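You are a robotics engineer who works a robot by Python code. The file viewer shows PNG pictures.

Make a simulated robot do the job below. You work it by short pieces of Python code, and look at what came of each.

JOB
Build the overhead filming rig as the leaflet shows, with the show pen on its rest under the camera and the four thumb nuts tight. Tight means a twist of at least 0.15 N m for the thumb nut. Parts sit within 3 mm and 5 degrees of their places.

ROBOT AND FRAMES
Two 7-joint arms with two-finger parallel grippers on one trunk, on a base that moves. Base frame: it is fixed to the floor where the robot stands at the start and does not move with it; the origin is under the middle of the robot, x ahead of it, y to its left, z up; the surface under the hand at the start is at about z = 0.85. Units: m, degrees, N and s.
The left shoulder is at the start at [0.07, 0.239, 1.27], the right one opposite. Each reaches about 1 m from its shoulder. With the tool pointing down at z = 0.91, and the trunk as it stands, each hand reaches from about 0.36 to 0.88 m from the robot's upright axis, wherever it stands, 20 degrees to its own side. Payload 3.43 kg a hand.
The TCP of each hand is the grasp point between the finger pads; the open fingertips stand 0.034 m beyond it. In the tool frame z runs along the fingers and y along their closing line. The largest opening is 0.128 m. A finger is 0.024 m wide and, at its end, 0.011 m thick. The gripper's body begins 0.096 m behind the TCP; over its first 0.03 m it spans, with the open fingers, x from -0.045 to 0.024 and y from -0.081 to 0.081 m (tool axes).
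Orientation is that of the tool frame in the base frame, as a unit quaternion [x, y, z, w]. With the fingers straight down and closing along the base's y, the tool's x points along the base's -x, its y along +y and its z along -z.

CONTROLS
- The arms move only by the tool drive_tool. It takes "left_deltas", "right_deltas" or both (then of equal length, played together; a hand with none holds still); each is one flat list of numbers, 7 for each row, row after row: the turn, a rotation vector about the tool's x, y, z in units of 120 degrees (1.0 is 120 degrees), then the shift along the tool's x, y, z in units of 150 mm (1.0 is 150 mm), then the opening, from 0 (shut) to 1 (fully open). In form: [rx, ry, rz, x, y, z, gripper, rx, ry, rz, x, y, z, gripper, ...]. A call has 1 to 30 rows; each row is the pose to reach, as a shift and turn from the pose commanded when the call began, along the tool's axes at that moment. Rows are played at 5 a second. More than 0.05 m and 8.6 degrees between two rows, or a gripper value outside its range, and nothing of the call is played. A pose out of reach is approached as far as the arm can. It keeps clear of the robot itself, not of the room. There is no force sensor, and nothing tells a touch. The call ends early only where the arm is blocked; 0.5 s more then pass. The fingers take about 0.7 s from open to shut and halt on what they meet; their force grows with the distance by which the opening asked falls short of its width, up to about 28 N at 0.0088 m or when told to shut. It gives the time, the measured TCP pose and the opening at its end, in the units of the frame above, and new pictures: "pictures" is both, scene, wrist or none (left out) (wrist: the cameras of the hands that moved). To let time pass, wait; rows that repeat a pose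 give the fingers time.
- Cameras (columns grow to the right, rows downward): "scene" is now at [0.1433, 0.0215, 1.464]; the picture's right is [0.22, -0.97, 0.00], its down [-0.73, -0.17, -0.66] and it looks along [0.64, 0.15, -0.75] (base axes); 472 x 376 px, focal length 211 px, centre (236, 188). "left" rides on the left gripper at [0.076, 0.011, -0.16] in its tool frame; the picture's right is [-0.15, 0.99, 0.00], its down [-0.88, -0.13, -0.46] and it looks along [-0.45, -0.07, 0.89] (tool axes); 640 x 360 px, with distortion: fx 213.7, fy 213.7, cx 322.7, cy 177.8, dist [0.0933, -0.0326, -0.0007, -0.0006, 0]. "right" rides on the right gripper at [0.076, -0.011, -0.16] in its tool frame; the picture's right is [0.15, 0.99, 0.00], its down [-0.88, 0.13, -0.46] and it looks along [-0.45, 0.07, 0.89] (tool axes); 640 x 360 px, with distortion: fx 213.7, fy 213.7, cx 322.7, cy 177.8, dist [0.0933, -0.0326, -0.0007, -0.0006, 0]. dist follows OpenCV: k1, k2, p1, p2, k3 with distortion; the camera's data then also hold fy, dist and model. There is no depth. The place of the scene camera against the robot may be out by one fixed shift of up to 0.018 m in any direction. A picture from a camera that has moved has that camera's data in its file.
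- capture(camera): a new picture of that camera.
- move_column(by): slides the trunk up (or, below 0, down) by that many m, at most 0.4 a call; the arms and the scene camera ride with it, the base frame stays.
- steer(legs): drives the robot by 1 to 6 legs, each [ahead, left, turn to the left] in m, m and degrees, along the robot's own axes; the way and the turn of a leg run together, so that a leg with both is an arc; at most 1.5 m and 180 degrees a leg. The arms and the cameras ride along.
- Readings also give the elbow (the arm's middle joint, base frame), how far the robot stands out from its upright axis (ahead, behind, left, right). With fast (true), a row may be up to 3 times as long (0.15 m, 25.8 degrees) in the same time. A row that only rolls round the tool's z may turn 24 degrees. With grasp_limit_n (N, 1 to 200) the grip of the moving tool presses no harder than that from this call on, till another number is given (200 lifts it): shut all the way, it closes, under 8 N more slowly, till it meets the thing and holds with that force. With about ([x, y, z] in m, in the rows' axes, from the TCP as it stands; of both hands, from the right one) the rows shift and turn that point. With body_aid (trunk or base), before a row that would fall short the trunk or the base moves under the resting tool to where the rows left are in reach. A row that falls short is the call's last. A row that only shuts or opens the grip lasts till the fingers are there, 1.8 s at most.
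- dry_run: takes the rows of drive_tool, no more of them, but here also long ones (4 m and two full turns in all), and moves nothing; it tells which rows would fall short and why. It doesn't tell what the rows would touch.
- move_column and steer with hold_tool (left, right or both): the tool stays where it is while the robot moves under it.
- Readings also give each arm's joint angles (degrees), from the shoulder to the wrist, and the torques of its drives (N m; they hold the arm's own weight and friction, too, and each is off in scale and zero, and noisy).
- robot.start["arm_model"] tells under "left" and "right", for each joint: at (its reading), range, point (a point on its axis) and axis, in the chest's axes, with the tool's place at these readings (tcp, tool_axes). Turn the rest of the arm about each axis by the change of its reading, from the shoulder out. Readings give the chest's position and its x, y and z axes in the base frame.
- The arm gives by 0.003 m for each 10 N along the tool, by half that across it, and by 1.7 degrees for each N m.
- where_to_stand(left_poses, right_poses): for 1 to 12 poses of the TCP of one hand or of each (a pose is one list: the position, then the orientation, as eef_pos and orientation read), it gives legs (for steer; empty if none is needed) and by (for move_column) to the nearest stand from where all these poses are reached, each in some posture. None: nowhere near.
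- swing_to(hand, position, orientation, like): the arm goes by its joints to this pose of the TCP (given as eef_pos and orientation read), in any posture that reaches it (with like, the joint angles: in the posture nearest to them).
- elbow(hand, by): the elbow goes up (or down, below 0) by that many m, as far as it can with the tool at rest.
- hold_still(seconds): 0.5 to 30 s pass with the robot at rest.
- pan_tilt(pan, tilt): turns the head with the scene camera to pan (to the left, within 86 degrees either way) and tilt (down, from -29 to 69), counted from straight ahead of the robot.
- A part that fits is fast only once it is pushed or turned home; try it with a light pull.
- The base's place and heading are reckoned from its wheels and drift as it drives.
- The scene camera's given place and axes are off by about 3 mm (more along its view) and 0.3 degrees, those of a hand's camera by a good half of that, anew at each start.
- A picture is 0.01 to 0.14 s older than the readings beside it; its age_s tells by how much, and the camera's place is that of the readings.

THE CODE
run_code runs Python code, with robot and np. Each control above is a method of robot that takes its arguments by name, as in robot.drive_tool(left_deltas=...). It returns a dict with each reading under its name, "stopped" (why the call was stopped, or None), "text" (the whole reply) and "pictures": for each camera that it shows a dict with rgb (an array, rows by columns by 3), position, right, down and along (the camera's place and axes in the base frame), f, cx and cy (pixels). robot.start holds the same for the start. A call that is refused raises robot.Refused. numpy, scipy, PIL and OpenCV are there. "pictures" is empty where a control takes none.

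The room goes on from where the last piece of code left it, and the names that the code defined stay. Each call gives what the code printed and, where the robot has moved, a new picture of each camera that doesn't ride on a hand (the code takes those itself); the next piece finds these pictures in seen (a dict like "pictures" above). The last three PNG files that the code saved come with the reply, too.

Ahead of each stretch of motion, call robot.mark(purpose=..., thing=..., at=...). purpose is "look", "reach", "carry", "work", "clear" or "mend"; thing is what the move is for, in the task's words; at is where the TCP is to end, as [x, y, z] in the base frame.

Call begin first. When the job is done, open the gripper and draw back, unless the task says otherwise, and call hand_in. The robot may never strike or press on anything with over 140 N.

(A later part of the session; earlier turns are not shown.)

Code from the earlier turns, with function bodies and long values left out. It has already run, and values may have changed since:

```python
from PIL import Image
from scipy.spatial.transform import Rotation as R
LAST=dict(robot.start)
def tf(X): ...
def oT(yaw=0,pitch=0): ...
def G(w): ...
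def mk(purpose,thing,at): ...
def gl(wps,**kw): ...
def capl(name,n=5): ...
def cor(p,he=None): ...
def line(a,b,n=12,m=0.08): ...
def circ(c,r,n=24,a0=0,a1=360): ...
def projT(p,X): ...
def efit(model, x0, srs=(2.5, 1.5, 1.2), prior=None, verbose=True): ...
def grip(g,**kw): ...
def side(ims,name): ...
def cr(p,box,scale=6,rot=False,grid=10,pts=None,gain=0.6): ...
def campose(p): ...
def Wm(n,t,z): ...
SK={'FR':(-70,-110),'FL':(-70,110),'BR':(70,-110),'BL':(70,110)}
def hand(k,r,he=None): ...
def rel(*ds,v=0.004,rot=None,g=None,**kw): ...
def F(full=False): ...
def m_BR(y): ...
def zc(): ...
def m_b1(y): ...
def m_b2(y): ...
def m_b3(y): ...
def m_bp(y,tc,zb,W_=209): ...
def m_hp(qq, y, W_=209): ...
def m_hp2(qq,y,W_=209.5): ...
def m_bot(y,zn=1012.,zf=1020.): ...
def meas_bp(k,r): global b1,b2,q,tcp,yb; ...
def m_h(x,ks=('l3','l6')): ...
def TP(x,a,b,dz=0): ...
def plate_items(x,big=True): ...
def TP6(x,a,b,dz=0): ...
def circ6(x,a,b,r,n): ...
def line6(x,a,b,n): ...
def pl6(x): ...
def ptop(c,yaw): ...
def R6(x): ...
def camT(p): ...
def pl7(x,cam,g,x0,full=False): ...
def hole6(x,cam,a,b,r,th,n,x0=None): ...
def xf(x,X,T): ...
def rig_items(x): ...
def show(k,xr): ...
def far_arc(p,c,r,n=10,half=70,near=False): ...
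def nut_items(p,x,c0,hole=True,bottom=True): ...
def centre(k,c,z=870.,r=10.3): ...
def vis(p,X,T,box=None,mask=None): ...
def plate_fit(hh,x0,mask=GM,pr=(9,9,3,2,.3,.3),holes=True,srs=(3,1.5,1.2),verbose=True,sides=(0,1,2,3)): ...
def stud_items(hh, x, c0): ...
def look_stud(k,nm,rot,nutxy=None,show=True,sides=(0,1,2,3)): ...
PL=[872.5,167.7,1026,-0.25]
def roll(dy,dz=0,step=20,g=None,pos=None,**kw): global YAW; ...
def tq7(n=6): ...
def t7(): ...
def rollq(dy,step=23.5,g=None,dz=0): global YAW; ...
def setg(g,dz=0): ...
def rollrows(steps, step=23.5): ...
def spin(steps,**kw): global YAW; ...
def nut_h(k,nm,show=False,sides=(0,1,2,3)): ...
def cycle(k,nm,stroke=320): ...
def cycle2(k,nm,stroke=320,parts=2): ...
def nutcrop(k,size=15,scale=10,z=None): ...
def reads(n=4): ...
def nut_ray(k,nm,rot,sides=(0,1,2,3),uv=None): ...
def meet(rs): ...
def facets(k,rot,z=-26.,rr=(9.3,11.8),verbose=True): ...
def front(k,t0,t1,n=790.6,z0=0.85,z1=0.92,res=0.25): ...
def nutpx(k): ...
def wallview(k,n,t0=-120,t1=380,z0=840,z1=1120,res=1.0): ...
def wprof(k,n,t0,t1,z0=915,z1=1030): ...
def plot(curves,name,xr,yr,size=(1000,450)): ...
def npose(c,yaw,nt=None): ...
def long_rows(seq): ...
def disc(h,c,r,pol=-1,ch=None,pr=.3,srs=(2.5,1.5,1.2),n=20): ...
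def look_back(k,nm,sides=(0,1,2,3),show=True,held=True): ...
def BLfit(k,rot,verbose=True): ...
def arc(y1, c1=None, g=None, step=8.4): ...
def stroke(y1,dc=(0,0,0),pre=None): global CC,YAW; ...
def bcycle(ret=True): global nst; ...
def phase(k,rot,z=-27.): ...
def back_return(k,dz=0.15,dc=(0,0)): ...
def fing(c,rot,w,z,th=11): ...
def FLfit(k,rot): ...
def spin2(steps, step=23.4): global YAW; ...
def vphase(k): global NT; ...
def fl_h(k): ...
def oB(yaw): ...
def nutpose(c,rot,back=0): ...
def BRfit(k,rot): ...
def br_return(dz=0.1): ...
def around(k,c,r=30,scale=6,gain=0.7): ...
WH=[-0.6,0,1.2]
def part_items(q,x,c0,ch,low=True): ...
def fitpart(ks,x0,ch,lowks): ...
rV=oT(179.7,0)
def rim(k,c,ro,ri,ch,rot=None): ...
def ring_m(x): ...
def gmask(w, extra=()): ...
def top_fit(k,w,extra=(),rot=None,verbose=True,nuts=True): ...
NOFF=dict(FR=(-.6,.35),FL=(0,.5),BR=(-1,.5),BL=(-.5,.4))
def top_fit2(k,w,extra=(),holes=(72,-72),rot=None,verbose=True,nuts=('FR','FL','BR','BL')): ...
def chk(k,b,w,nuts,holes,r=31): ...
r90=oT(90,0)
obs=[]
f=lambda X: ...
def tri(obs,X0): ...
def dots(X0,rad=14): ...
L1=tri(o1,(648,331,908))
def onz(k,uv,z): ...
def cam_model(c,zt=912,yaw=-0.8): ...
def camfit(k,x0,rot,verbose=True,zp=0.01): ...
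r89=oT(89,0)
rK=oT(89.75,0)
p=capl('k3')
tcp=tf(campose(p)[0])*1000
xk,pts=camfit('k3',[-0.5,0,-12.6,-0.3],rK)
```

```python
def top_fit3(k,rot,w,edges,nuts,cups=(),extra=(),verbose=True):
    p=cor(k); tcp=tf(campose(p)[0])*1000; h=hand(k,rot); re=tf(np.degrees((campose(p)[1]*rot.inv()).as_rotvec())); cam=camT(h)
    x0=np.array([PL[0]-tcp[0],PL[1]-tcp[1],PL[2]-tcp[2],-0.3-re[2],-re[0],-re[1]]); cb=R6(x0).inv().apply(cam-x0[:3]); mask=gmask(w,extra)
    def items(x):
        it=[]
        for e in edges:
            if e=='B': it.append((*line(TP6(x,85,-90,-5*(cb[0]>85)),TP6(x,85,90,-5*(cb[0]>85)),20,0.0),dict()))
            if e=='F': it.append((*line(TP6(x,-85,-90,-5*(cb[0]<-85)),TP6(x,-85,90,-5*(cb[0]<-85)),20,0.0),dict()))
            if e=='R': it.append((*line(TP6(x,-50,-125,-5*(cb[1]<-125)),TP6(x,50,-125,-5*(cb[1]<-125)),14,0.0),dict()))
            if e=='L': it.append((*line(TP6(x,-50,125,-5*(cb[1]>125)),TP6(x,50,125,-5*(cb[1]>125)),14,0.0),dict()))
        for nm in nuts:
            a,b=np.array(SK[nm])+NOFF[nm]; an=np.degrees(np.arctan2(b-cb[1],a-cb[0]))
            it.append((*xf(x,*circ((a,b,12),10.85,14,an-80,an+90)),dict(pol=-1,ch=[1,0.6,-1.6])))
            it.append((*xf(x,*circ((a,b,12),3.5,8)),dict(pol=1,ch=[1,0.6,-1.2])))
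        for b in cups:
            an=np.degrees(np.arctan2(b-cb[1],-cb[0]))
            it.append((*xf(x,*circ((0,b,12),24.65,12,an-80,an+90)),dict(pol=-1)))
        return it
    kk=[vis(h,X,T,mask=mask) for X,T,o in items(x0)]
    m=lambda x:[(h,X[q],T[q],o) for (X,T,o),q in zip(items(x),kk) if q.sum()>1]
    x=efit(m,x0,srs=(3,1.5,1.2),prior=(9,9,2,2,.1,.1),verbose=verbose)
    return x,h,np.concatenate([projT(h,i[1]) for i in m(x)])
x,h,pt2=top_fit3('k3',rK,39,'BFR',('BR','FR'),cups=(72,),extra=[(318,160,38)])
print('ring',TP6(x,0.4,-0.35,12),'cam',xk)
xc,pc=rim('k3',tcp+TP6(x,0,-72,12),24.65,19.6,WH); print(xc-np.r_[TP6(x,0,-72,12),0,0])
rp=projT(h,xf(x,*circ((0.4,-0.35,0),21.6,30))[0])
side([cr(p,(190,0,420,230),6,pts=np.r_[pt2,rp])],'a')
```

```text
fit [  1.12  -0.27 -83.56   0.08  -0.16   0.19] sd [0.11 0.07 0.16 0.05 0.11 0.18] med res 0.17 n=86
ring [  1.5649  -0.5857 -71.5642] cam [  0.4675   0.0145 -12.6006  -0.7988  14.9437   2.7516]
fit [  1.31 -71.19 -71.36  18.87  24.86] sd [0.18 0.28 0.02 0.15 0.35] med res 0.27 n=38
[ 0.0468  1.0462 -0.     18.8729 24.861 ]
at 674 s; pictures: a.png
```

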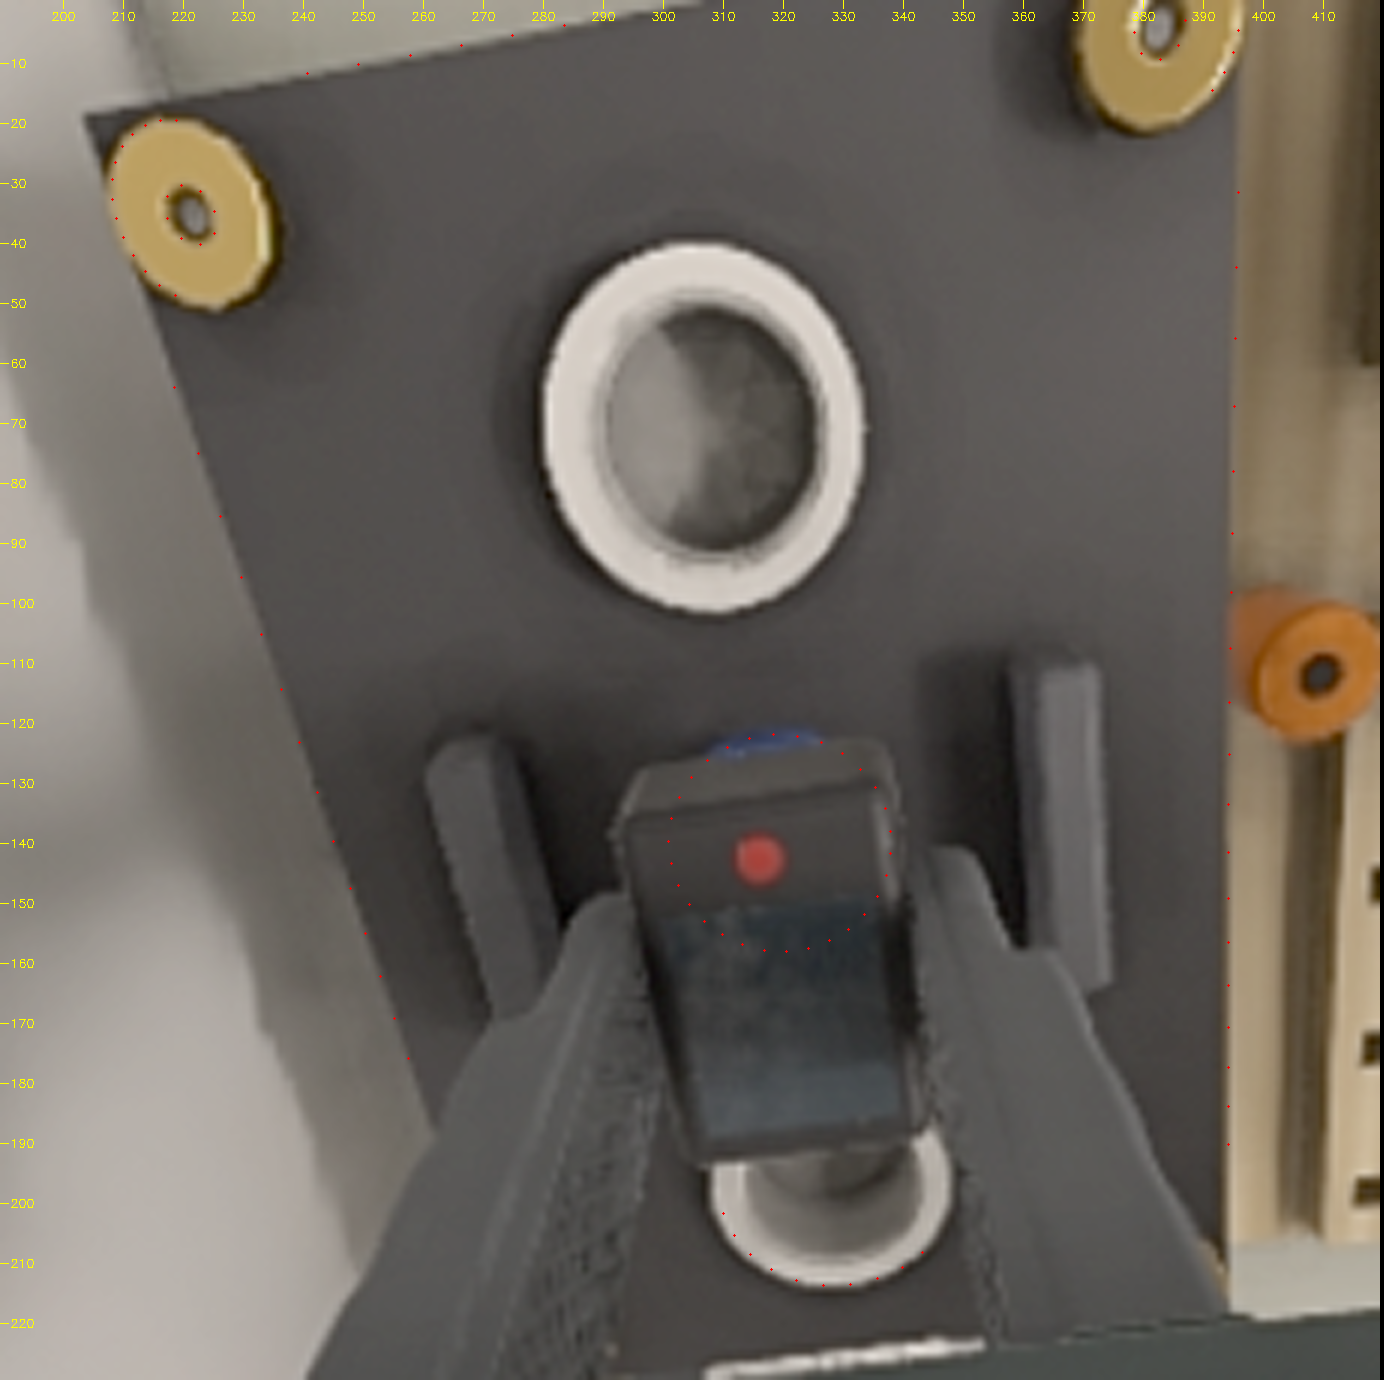

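```python
TQ0=np.array(LAST['left_joint torques'])
rK=oT(90.4,0)
rel((1.1,-0.6,-3),(1.1,-0.6,-12),v=0.004,rot=rK); f=F()
if f[2]>-5:
    rel((0,0,-20),v=0.005); F()
p=capl('k4')
xk,pts=camfit('k4',[0.5,0,-12.6,-0.3],rK)
x,h,pt2=top_fit3('k4',rK,39,'BF',('BR',),cups=(72,-72),extra=[(318,160,38)])
print('ring',TP6(x,0.4,-0.35,12),'cam',xk)
side([cr(p,(170,0,450,250),5,pts=np.r_[pt2,pts])],'a')
```

```text
T pos [ 872.   167.9 1097. ] cmd [ 872.1  167.9 1095.5] rot err [ 0.    0.   -0.19] w 0.0392 J [79.0, 66.5, -89.6, 88.5, -94.3, 80.0, -38.3] tq [20.35, 4.47, 12.54, -1.06, -0.34, 0.15, 0.0] elbow [0.6374 0.4073 1.3945] chest z 1.4334 t 675.7
force [ 0.7  0.4 -1.4]
T pos [ 872.7  167.4 1083.5] cmd [ 872.1  167.9 1075.5] rot err [-0.06 -0.25 -0.03] w 0.0392 J [77.5, 66.0, -89.8, 87.9, -95.0, 78.3, -38.3] tq [14.63, 3.58, 9.17, -0.15, 0.21, 0.16, -0.06] elbow [0.6386 0.4062 1.3906] chest z 1.4334 t 677.3
force [ -1.3  -0.7 -10.8]
fit [  0.41   0.05 -12.6    0.02  14.86   2.74] sd [0.07 0.07 0.01 0.23 0.08 0.07] med res 0.18 n=58
fit [  1.4    1.15 -56.68  -0.36  -0.35   1.53] sd [0.09 0.1  0.14 0.06 0.14 0.17] med res 0.16 n=73
ring [  2.1209   0.8663 -44.6904] cam [  0.4057   0.0499 -12.6007   0.0196  14.8589   2.7393]
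at 677 s; pictures: scene, a.png
```

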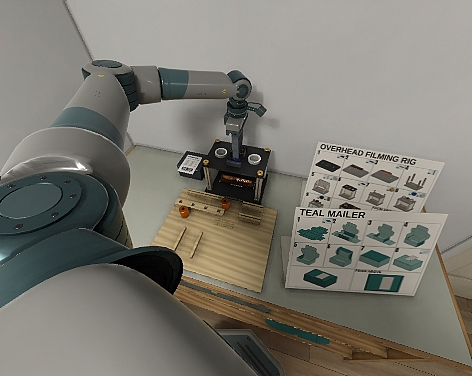

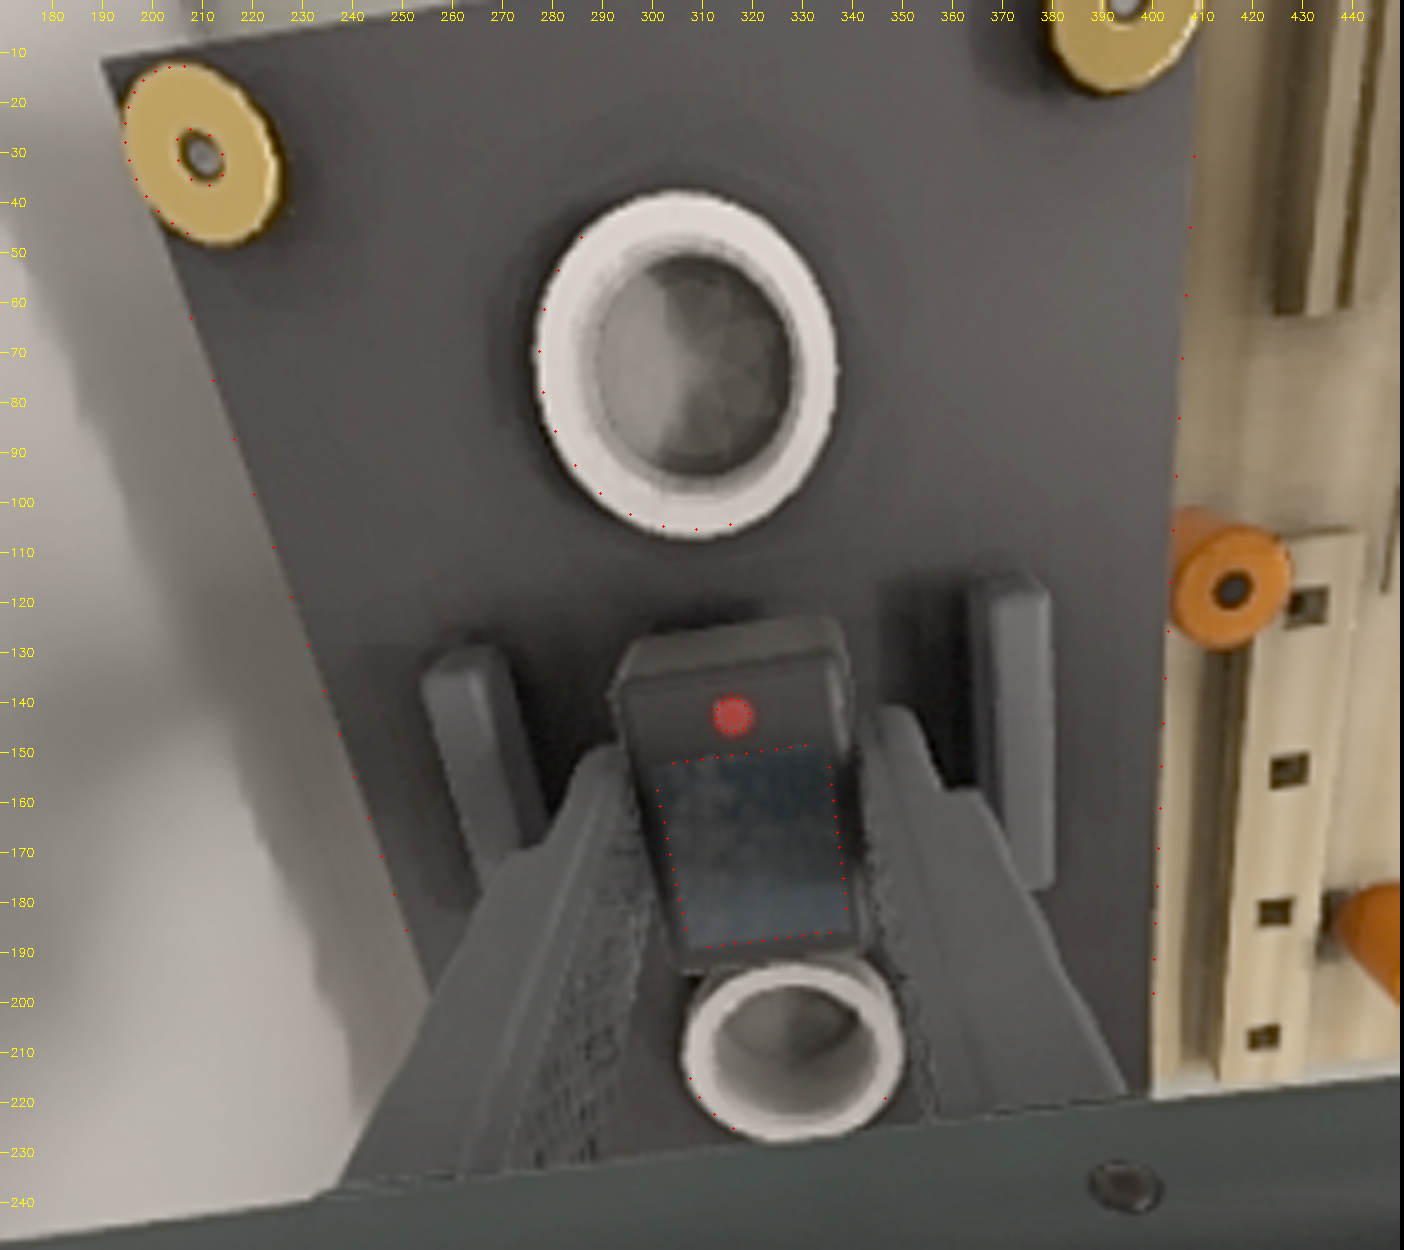

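```python
ims=[]
for k,c,rot in [('r14',(-1.27,0.49,-28.8),rV)]:
    h=hand(k,rot)
    for rr,dz in [(15.85,-20.6),(13.5,-20.6),(12.5,-20.6)]:
        pts=np.r_[projT(h,circ((c[0],c[1],c[2]+dz),rr,40)[0]),projT(h,circ(c,15.85,40)[0])]
        ims.append(cr(k,(292,128,350,186),10,pts=pts,gain=0.45))
side(ims,'a')
side([cr('c14',(365,110,425,170),10,gain=0.45),cr('c12',(238,120,288,170),12,gain=0.45),cr('l136',(290,125,350,185),10,gain=0.45)],'b')
Image.fromarray(cr('leaf2',(245,65,410,135),11,rot=True,grid=0,gain=0.55)).save('c.png')
```

```text
at 677 s; pictures: a.png, b.png, c.png
```

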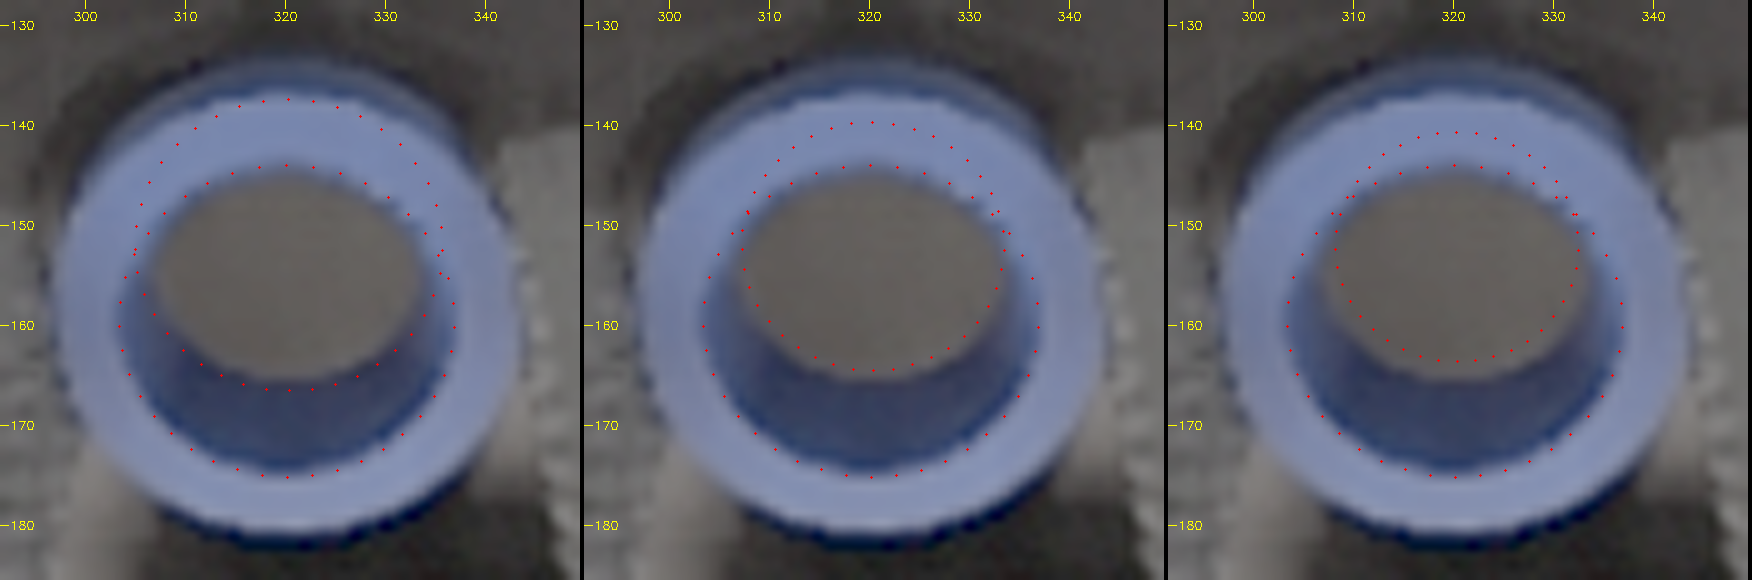

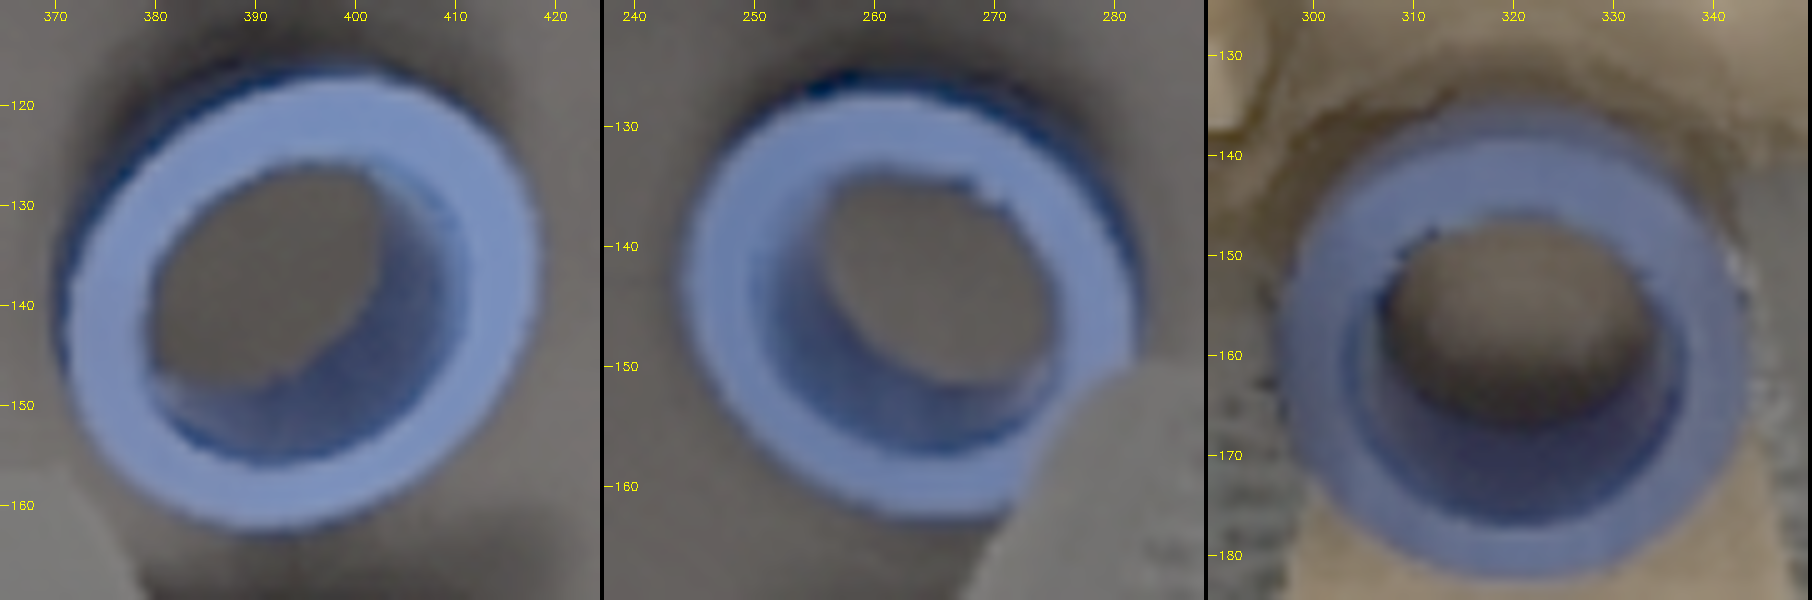

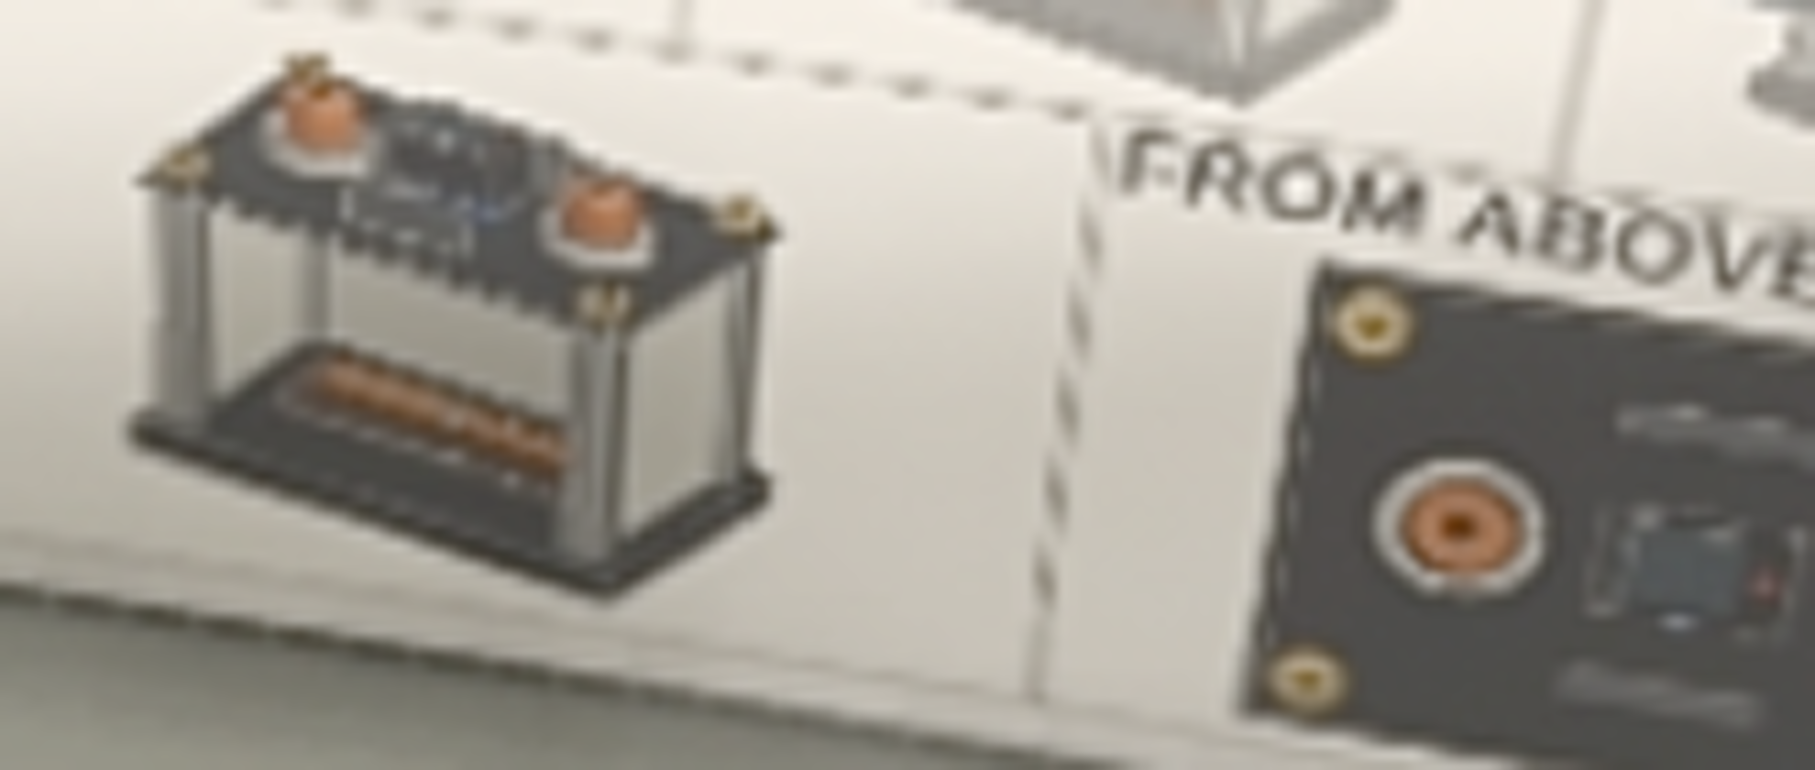

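```python
from scipy.spatial import ConvexHull
def rbox(c,yaw,zt,H,Wd,L,b):
    P=[]
    dirs=[np.array([np.cos(e)*np.cos(a),np.cos(e)*np.sin(a),np.sin(e)]) for e in np.radians([0,22.5,45,67.5,90]) for a in np.radians([0,22.5,45,67.5,90])]
    for sx in(-1,1):
        for sy in(-1,1):
            for sz in(-1,1):
                s=np.array([sx,sy,sz])
                for d in dirs: P.append(s*(np.array([Wd/2-b,L/2-b,H/2-b])+b*d))
    return R.from_euler('z',yaw,degrees=True).apply(P)+np.array([c[0],c[1],zt-H/2])
ims=[]
for k in ['l135','l137','c1','c2','l4','l68']:
    p=cor(k)
    # align by the red button in this picture
    o=[q for q in obs if q[0]==k]
    M=rbox((649.3,271),-1.2,911.6,30,40,57,2.5); uv=projT(p,M); hu=uv[ConvexHull(uv).vertices]
    hu=np.concatenate([np.linspace(hu[i],hu[(i+1)%len(hu)],max(1,int(np.linalg.norm(hu[i]-hu[(i+1)%len(hu)])/2)),endpoint=False) for i in range(len(hu))])
    d=np.array(o[0][1:3])-projT(p,np.array([[648.9,249.6,912.4]]))[0] if o else np.zeros(2)
    print(k,d.round(1))
    c=uv.mean(0)+[15*(1 if k!='l4' else -1),0]; ims.append(cr(k,(c[0]-45,c[1]-40,c[0]+45,c[1]+40),7,pts=hu+d,gain=0.5)[:560,:630])
ims=[np.pad(i,((0,560-i.shape[0]),(0,630-i.shape[1]),(0,0))) for i in ims]
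Image.fromarray(np.vstack([np.hstack(ims[:3]),np.hstack(ims[3:])])).save('a.png')
```

```text
l135 [-0.4  0.4]
l137 [ 1.  -0.6]
c1 [0.4 0.9]
c2 [0.9 1.9]
l4 [0. 0.]
l68 [0.5 1.3]
at 677 s; pictures: a.png
```

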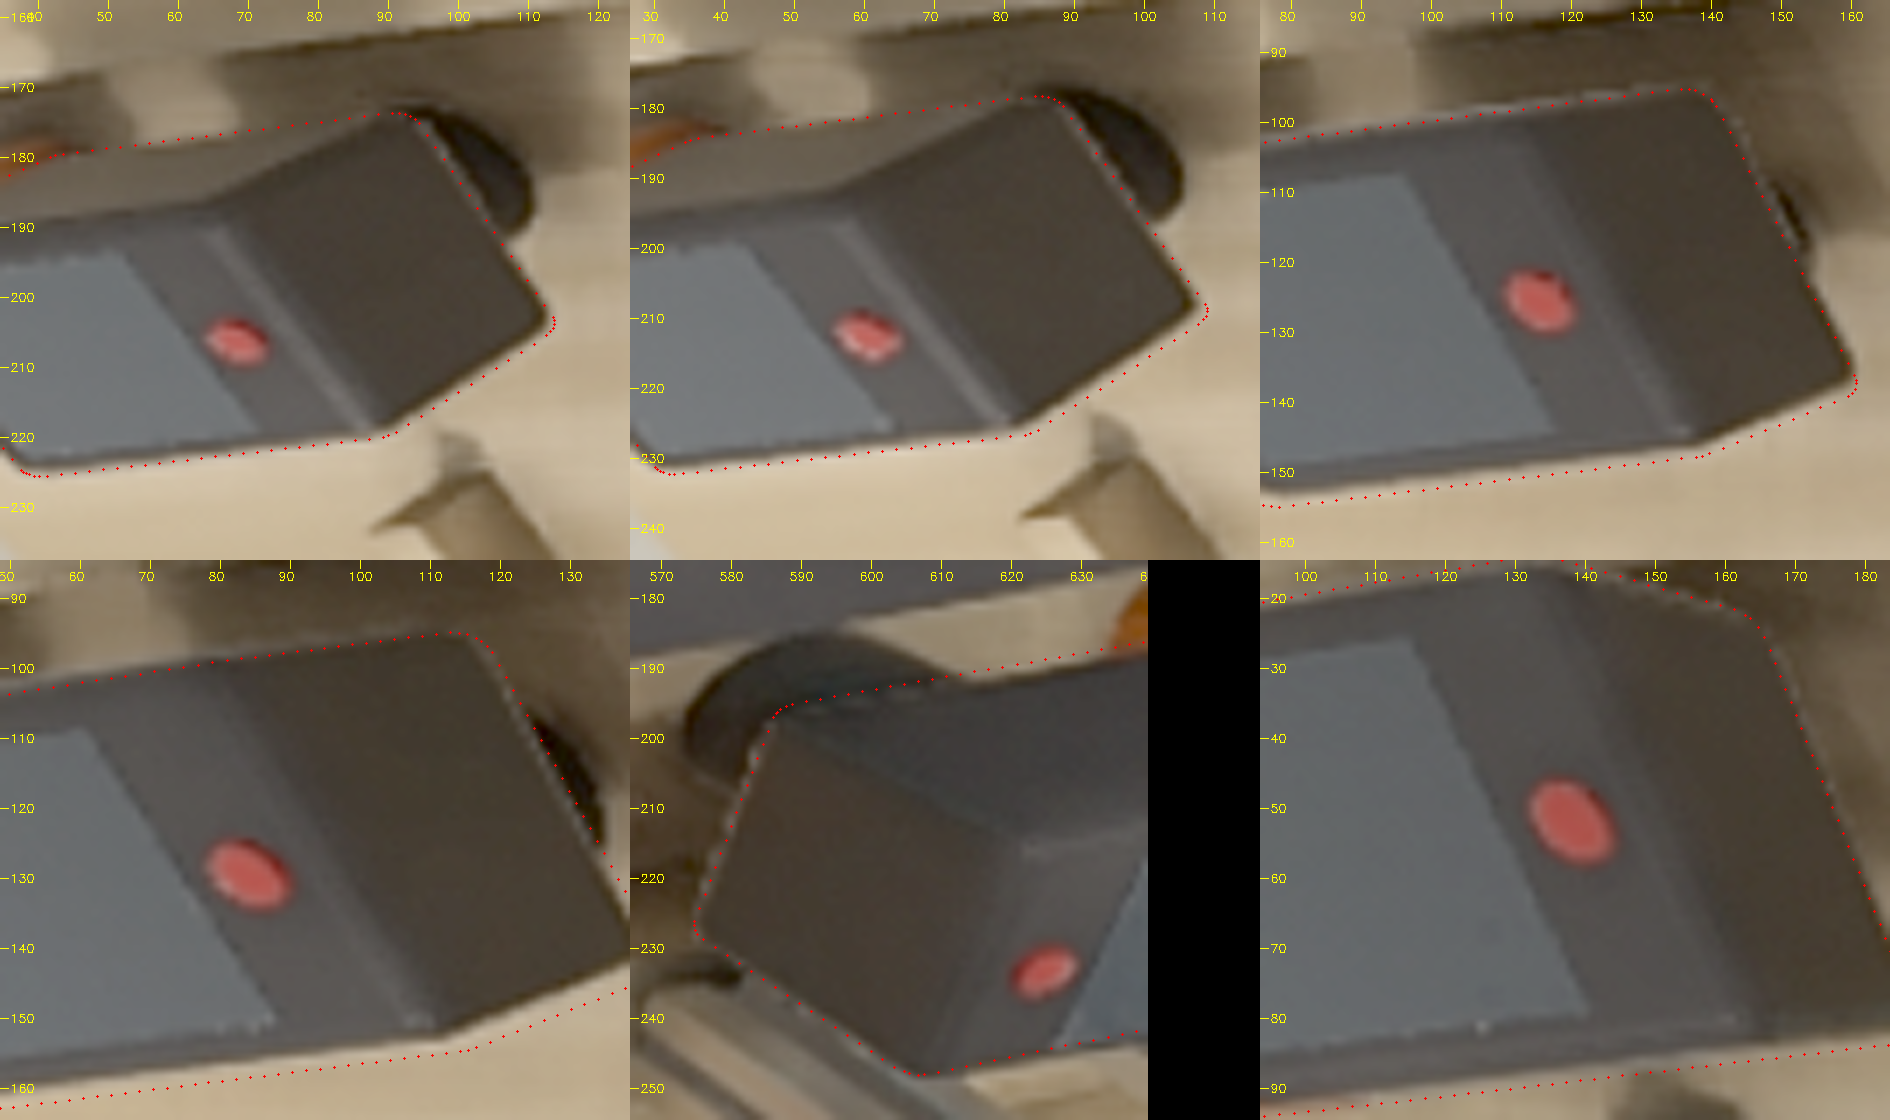

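```python
mk('work','camera',Wm(872,168,1083))
rel((0,0,-4.5),v=0.003); F()
p=capl('k5')
for k in('k4','k5'):
    xk,pts=camfit(k,[0.5,0,-13.2,-0.3],rK)
    x,h,pt2=top_fit3(k,rK,39,'BF',('BR','FR'),cups=(72,),extra=[(318,160,38)])
    print(k,tf(campose(cor(k))[0])*1000,'ring',TP6(x,0.4,-0.35,12),'cam',xk)
```

```text
T pos [ 872.7  167.3 1083.4] cmd [ 872.1  167.9 1071. ] rot err [-0.06 -0.25 -0.03] w 0.0392 J [77.4, 65.8, -89.7, 87.4, -94.9, 78.3, -38.6] tq [9.74, 1.67, 6.15, -0.96, -0.18, -0.54, 0.01] elbow [0.6388 0.4028 1.3893] chest z 1.4338 t 678.2
force [  2.1  -2.2 -22.5]
fit [  0.45   0.28 -13.2    0.02  14.91   2.75] sd [0.05 0.05 0.01 0.17 0.06 0.05] med res 0.13 n=58
fit [  1.12   1.02 -56.73  -0.3   -0.23   1.07] sd [0.14 0.06 0.13 0.04 0.09 0.26] med res 0.14 n=66
k4 [ 873.0728  165.8862 1081.9185] ring [  1.7456   0.7129 -44.7378] cam [  0.4507   0.285  -13.2005   0.0229  14.9076   2.748 ]
fit [  0.45   0.23 -13.2    0.02  14.9    2.74] sd [0.04 0.04 0.01 0.15 0.06 0.05] med res 0.12 n=55
fit [  1.14   1.05 -56.65  -0.3   -0.22   1.09] sd [0.13 0.06 0.13 0.04 0.08 0.24] med res 0.14 n=66
k5 [ 873.0568  165.9331 1081.8254] ring [  1.7697   0.7392 -44.659 ] cam [  0.4522   0.2252 -13.2003   0.0234  14.9019   2.744 ]
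at 678 s; pictures: scene
```

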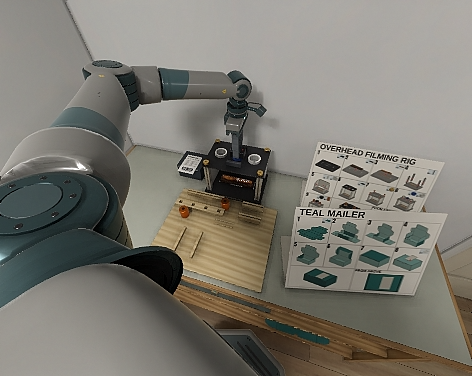

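```python
mk('clear','camera',Wm(872,168,1122))
rel((0,0,9.0),v=0.006)
grip(G(0.052))
p=capl('k6')
x,h,pt2=top_fit3('k6',rK,52,'BF',('BR','FR'),cups=(72,),extra=[(318,160,38)])
xk,pts=camfit('k6',[0.5,0,-13.2,-0.3],rK)
mk('reach','lamp',Wm(647.5,333,922.5))
gl([(Wm(872,168,1124),rK,G(0.052)),(Wm(745,255,1118),r90,G(0.054)),(Wm(652,328,1000),r90,G(0.054)),(Wm(645.5,334,950),r90,G(0.054))],v=0.04,blend=0.025)
p=capl('m1'); tcp=tf(campose(p)[0])*1000; print(tcp)
def lampfit(k,x0,rot,zp=0.01):
    h=hand(k,rot)
    def m(x):
        a0,a1=far_arc(h,(x0[0],x0[1]),0,half=85)
        return [(h,*circ((x[0],x[1],x[2]+0.2),x[3],20),dict(pol=1,ch=[1,0.3,-1])),(h,*circ((x[0],x[1],x[2]-1),x[4],14,a0,a1),dict(pol=-1,ch=[1,0,-2.5]))]
    x=efit(m,list(x0)+[6,16.5],srs=(3.5,2,1.2),prior=[9,9,zp,1,1])
    return x,np.concatenate([projT(h,i[1]) for i in m(x)])
xl,pts=lampfit('m1',L1-tcp,r90)
side([cr(p,(260,90,380,210),7,pts=pts)],'a')
```

```text
T pos [ 872.7  167.3 1083.5] cmd [ 872.1  167.9 1080. ] rot err [-0.06 -0.25 -0.03] w 0.0392 J [77.5, 66.1, -89.6, 88.1, -95.0, 78.5, -38.2] tq [18.09, 4.4, 10.91, -0.17, -0.1, 0.12, 0.02] elbow [0.6348 0.4069 1.3904] chest z 1.4332 t 679.2
T pos [ 871.4  167.6 1082. ] cmd [ 872.1  167.9 1080. ] rot err [-0.07 -0.09 -0.11] w 0.0523 J [77.3, 66.2, -89.7, 88.2, -95.0, 78.4, -38.2] tq [19.67, 4.73, 12.06, -0.67, -0.19, 0.17, -0.02] elbow [0.6384 0.4063 1.3911] chest z 1.4334 t 680.1
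fit [  2.01   0.44 -55.49  -0.29  -0.19   0.95] sd [0.13 0.06 0.12 0.04 0.09 0.22] med res 0.13 n=64
fit [  1.24   0.22 -13.2    0.18  15.11   2.74] sd [0.03 0.03 0.01 0.11 0.04 0.03] med res 0.09 n=56
T pos [646.9 331.8 949.8] cmd [645.5 334.  950. ] rot err [-0.06 -0.25 -0.2 ] w 0.0537 J [57.7, 91.0, -103.3, 115.8, -113.7, 49.3, -27.5] tq [6.88, 12.4, 9.0, 0.71, -0.3, 0.16, -0.01] elbow [0.501  0.5389 1.4157] chest z 1.4332 t 683.7
[646.8347 332.3071 948.5574]
fit [  0.12   1.58 -43.72   6.04  17.37] sd [0.05 0.05 0.01 0.04 0.07] med res 0.09 n=39
at 684 s; pictures: scene, a.png
```

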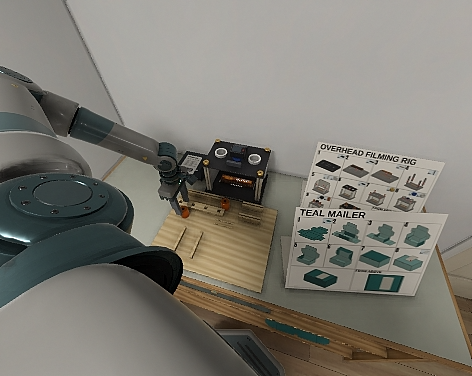

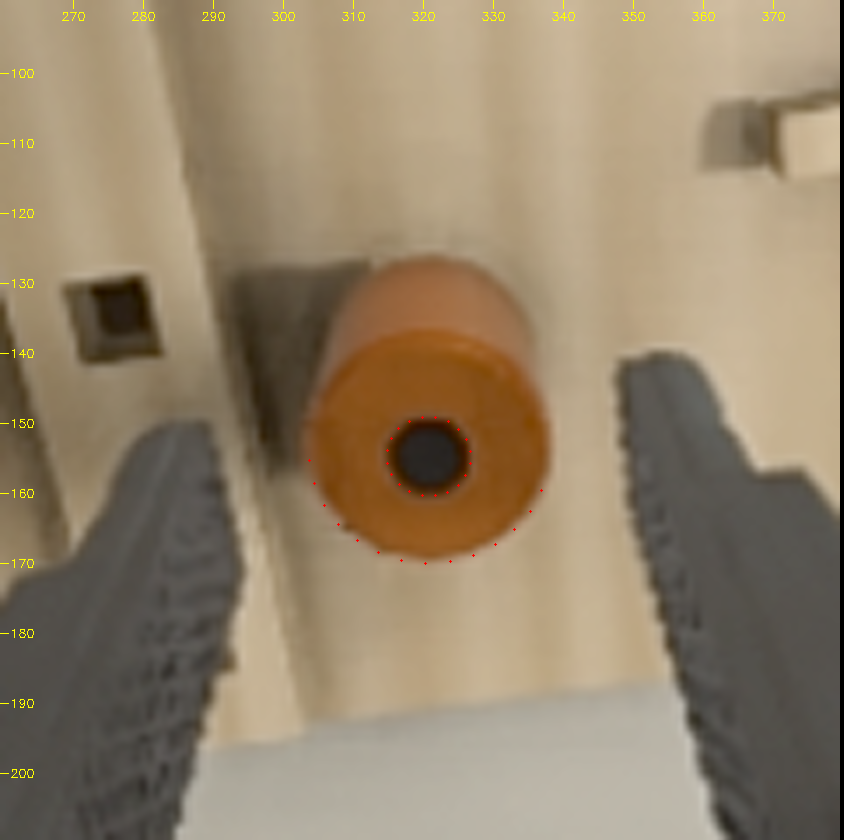

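```python
gl([(Wm(645.3,335.3,940),r90,G(0.050)),(Wm(645.3,335.3,924.8),r90,G(0.046))],v=0.008,blend=0.005)
grip(0.0)
assert 0.030<LAST['left_grip_width']<0.038
mk('carry','lamp',Wm(872,240,1080))
gl([(Wm(645.5,335,975),r90,0.0),(Wm(680,315,1075),r90,0.0),(Wm(750,275,1126),r90,0.0),(Wm(864,241,1124),r90,0.0),(Wm(871.3,240.5,1106),r90,0.0)],v=0.035,blend=0.03)
p=capl('m2'); tcp=tf(campose(p)[0])*1000; print(tcp)
xl,pts=lampfit('m2',np.array([0.5,0,-18.5]),r90)
side([cr(p,(170,0,470,250),5,pts=pts)],'a')
```

```text
T pos [646.3 335.6 925.7] cmd [645.3 335.3 924.8] rot err [-0.07 -0.09 -0.2 ] w 0.0467 J [55.6, 88.8, -104.5, 112.9, -114.9, 46.2, -26.8] tq [6.75, 13.13, 8.93, 0.14, -0.26, 0.16, 0.02] elbow [0.5115 0.5314 1.4029] chest z 1.4332 t 685.4
T pos [646.4 335.4 925.6] cmd [645.3 335.3 924.8] rot err [-0.07 -0.09 -0.2 ] w 0.0348 J [55.6, 88.7, -104.5, 112.9, -115.0, 46.2, -26.7] tq [7.55, 13.15, 8.89, 0.13, -0.26, 0.25, -0.02] elbow [0.5145 0.5321 1.4033] chest z 1.4332 t 686.1
T pos [ 869.8  239.5 1108.5] cmd [ 871.3  240.5 1106. ] rot err [ 0.   0.  -0.2] w 0.0348 J [77.0, 73.2, -87.2, 88.1, -93.5, 80.1, -46.1] tq [17.25, 4.92, 12.3, -1.05, -0.35, 0.16, -0.07] elbow [0.6023 0.4485 1.4041] chest z 1.4368 t 689.4
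[ 870.6045  240.1733 1105.7145]
fit [  0.22  -1.07 -18.5    6.03  16.82] sd [0.03 0.03 0.01 0.02 0.04] med res 0.07 n=39
at 689 s; pictures: scene, a.png
```

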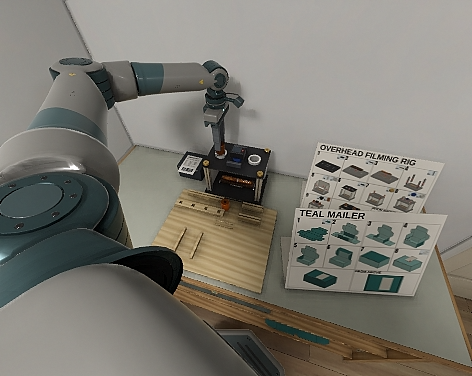

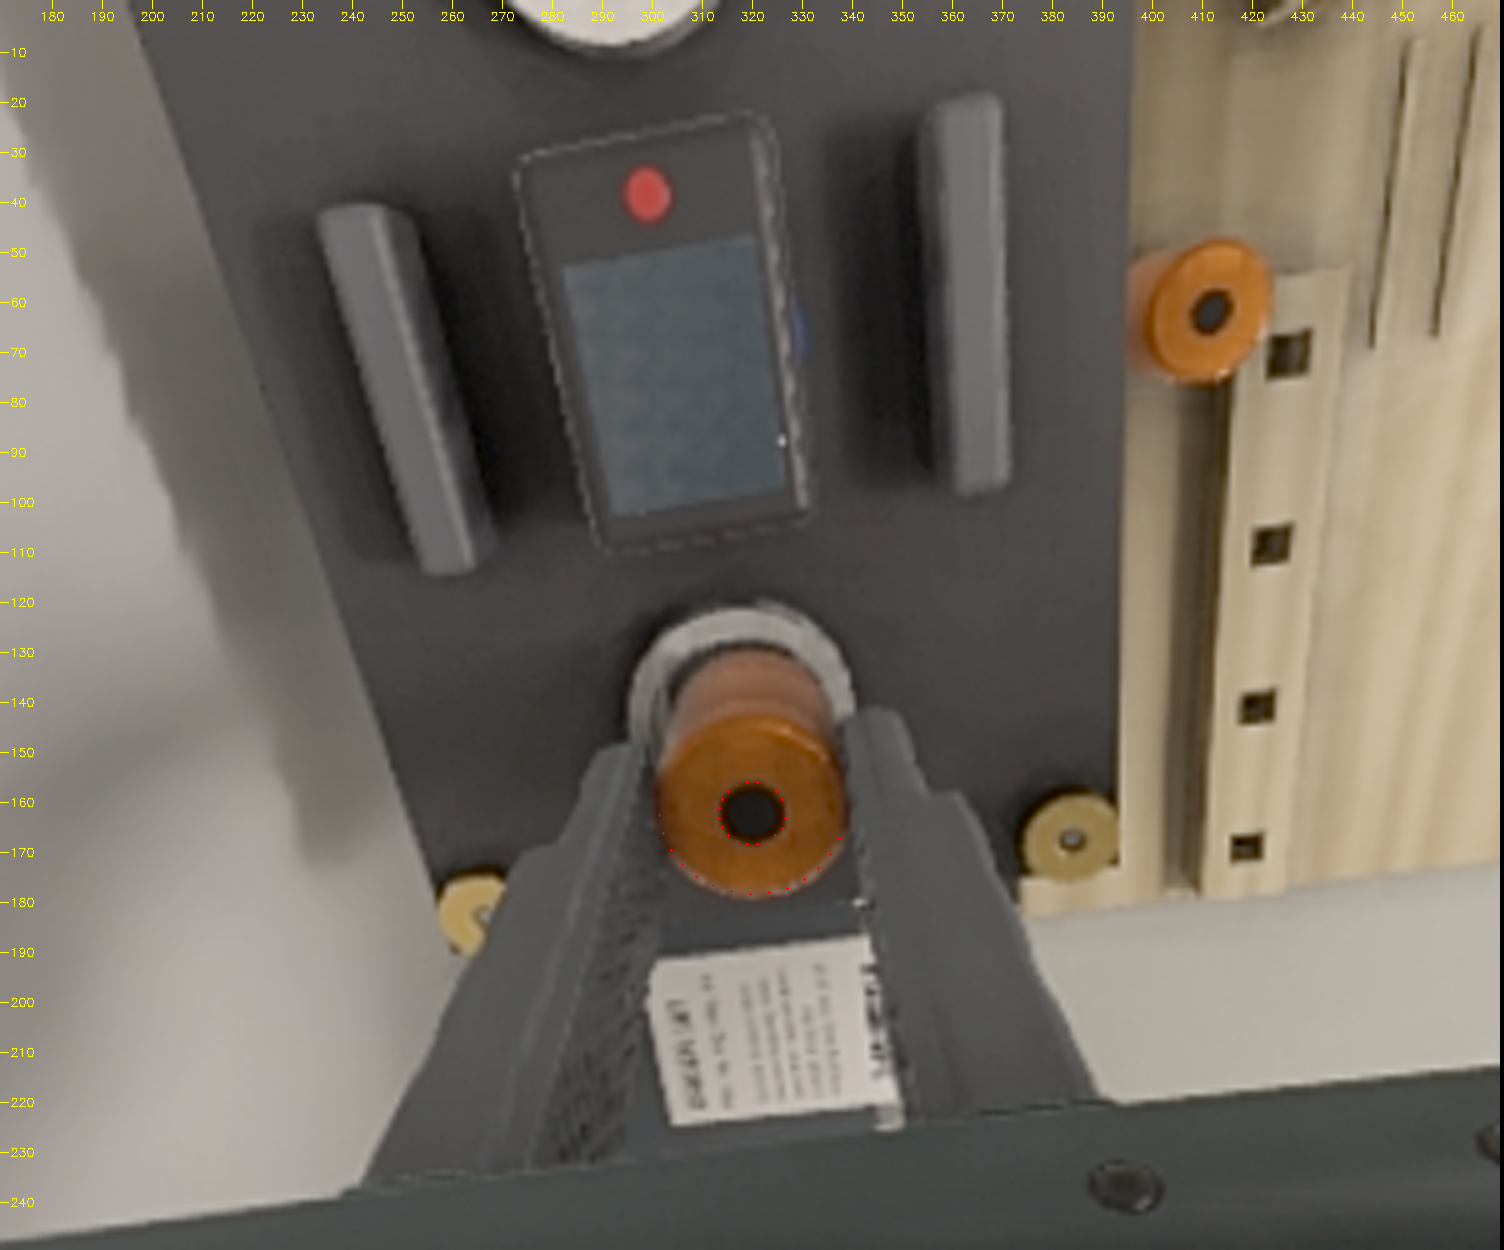

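```python
x,h,pt2=top_fit3('m2',r90,35,'BF',('FL',),cups=(),extra=[(320,152,32)])
print('hole',TP6(x,0,72,12))
def cupfit(k,rot,c0,zl,l0):
    h=hand(k,rot); cam=camT(h); an=np.degrees(np.arctan2(cam[1]-c0[1],cam[0]-c0[0]))
    m=lambda y:[(h,*circ((y[0],y[1],c0[2]),24.65,20,an-75,an+75),dict(pol=-1))]
    y=efit(m,list(c0[:2]),srs=(2.5,1.5,1.2))
    m2=lambda y:[(h,*circ((y[0],y[1],zl+1),16.8,16,an-70,an+70),dict(pol=-1,ch=[1,0,-1.5]))]
    y2=efit(m2,list(l0[:2]),srs=(2.5,1.5,1.2))
    return y,y2,np.concatenate([projT(h,i[1]) for i in m(y)+m2(y2)])
y,y2,pc=cupfit('m2',r90,TP6(x,0,72,12),-18.5-46.3,xl)
print('cup',y,'lamp foot',y2,'lamp top',xl[:2])
xk,pk=camfit('m2',list(TP6(x,0,0,43))+[0],r90,zp=5); print('camera rel plate',R6(x).inv().apply(xk[:3]-x[:3]),xk[3]-x[3])
side([cr(p,(260,10,400,190),7,pts=np.r_[pc,pk,pt2])],'a')
```

```text
fit [  2.24 -72.87 -81.35  -0.12   0.18   0.07] sd [0.07 0.27 0.13 0.05 0.1  0.1 ] med res 0.12 n=45
hole [  2.4115  -0.9115 -69.1252]
fit [ 2.75 -1.59] sd [0.27 0.2 ] med res 0.26 n=19
fit [-0.74 -1.29] sd [0.15 0.14] med res 0.18 n=16
cup [ 2.7467 -1.5924] lamp foot [-0.7413 -1.2851] lamp top [ 0.2202 -1.0706]
fit [  1.75 -73.32 -38.71   0.19  15.12   2.85] sd [0.03 0.02 0.26 0.1  0.03 0.04] med res 0.09 n=58
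camera rel plate [-0.5398 -0.3175 42.6361] 0.3093928319658107
at 689 s; pictures: a.png
```

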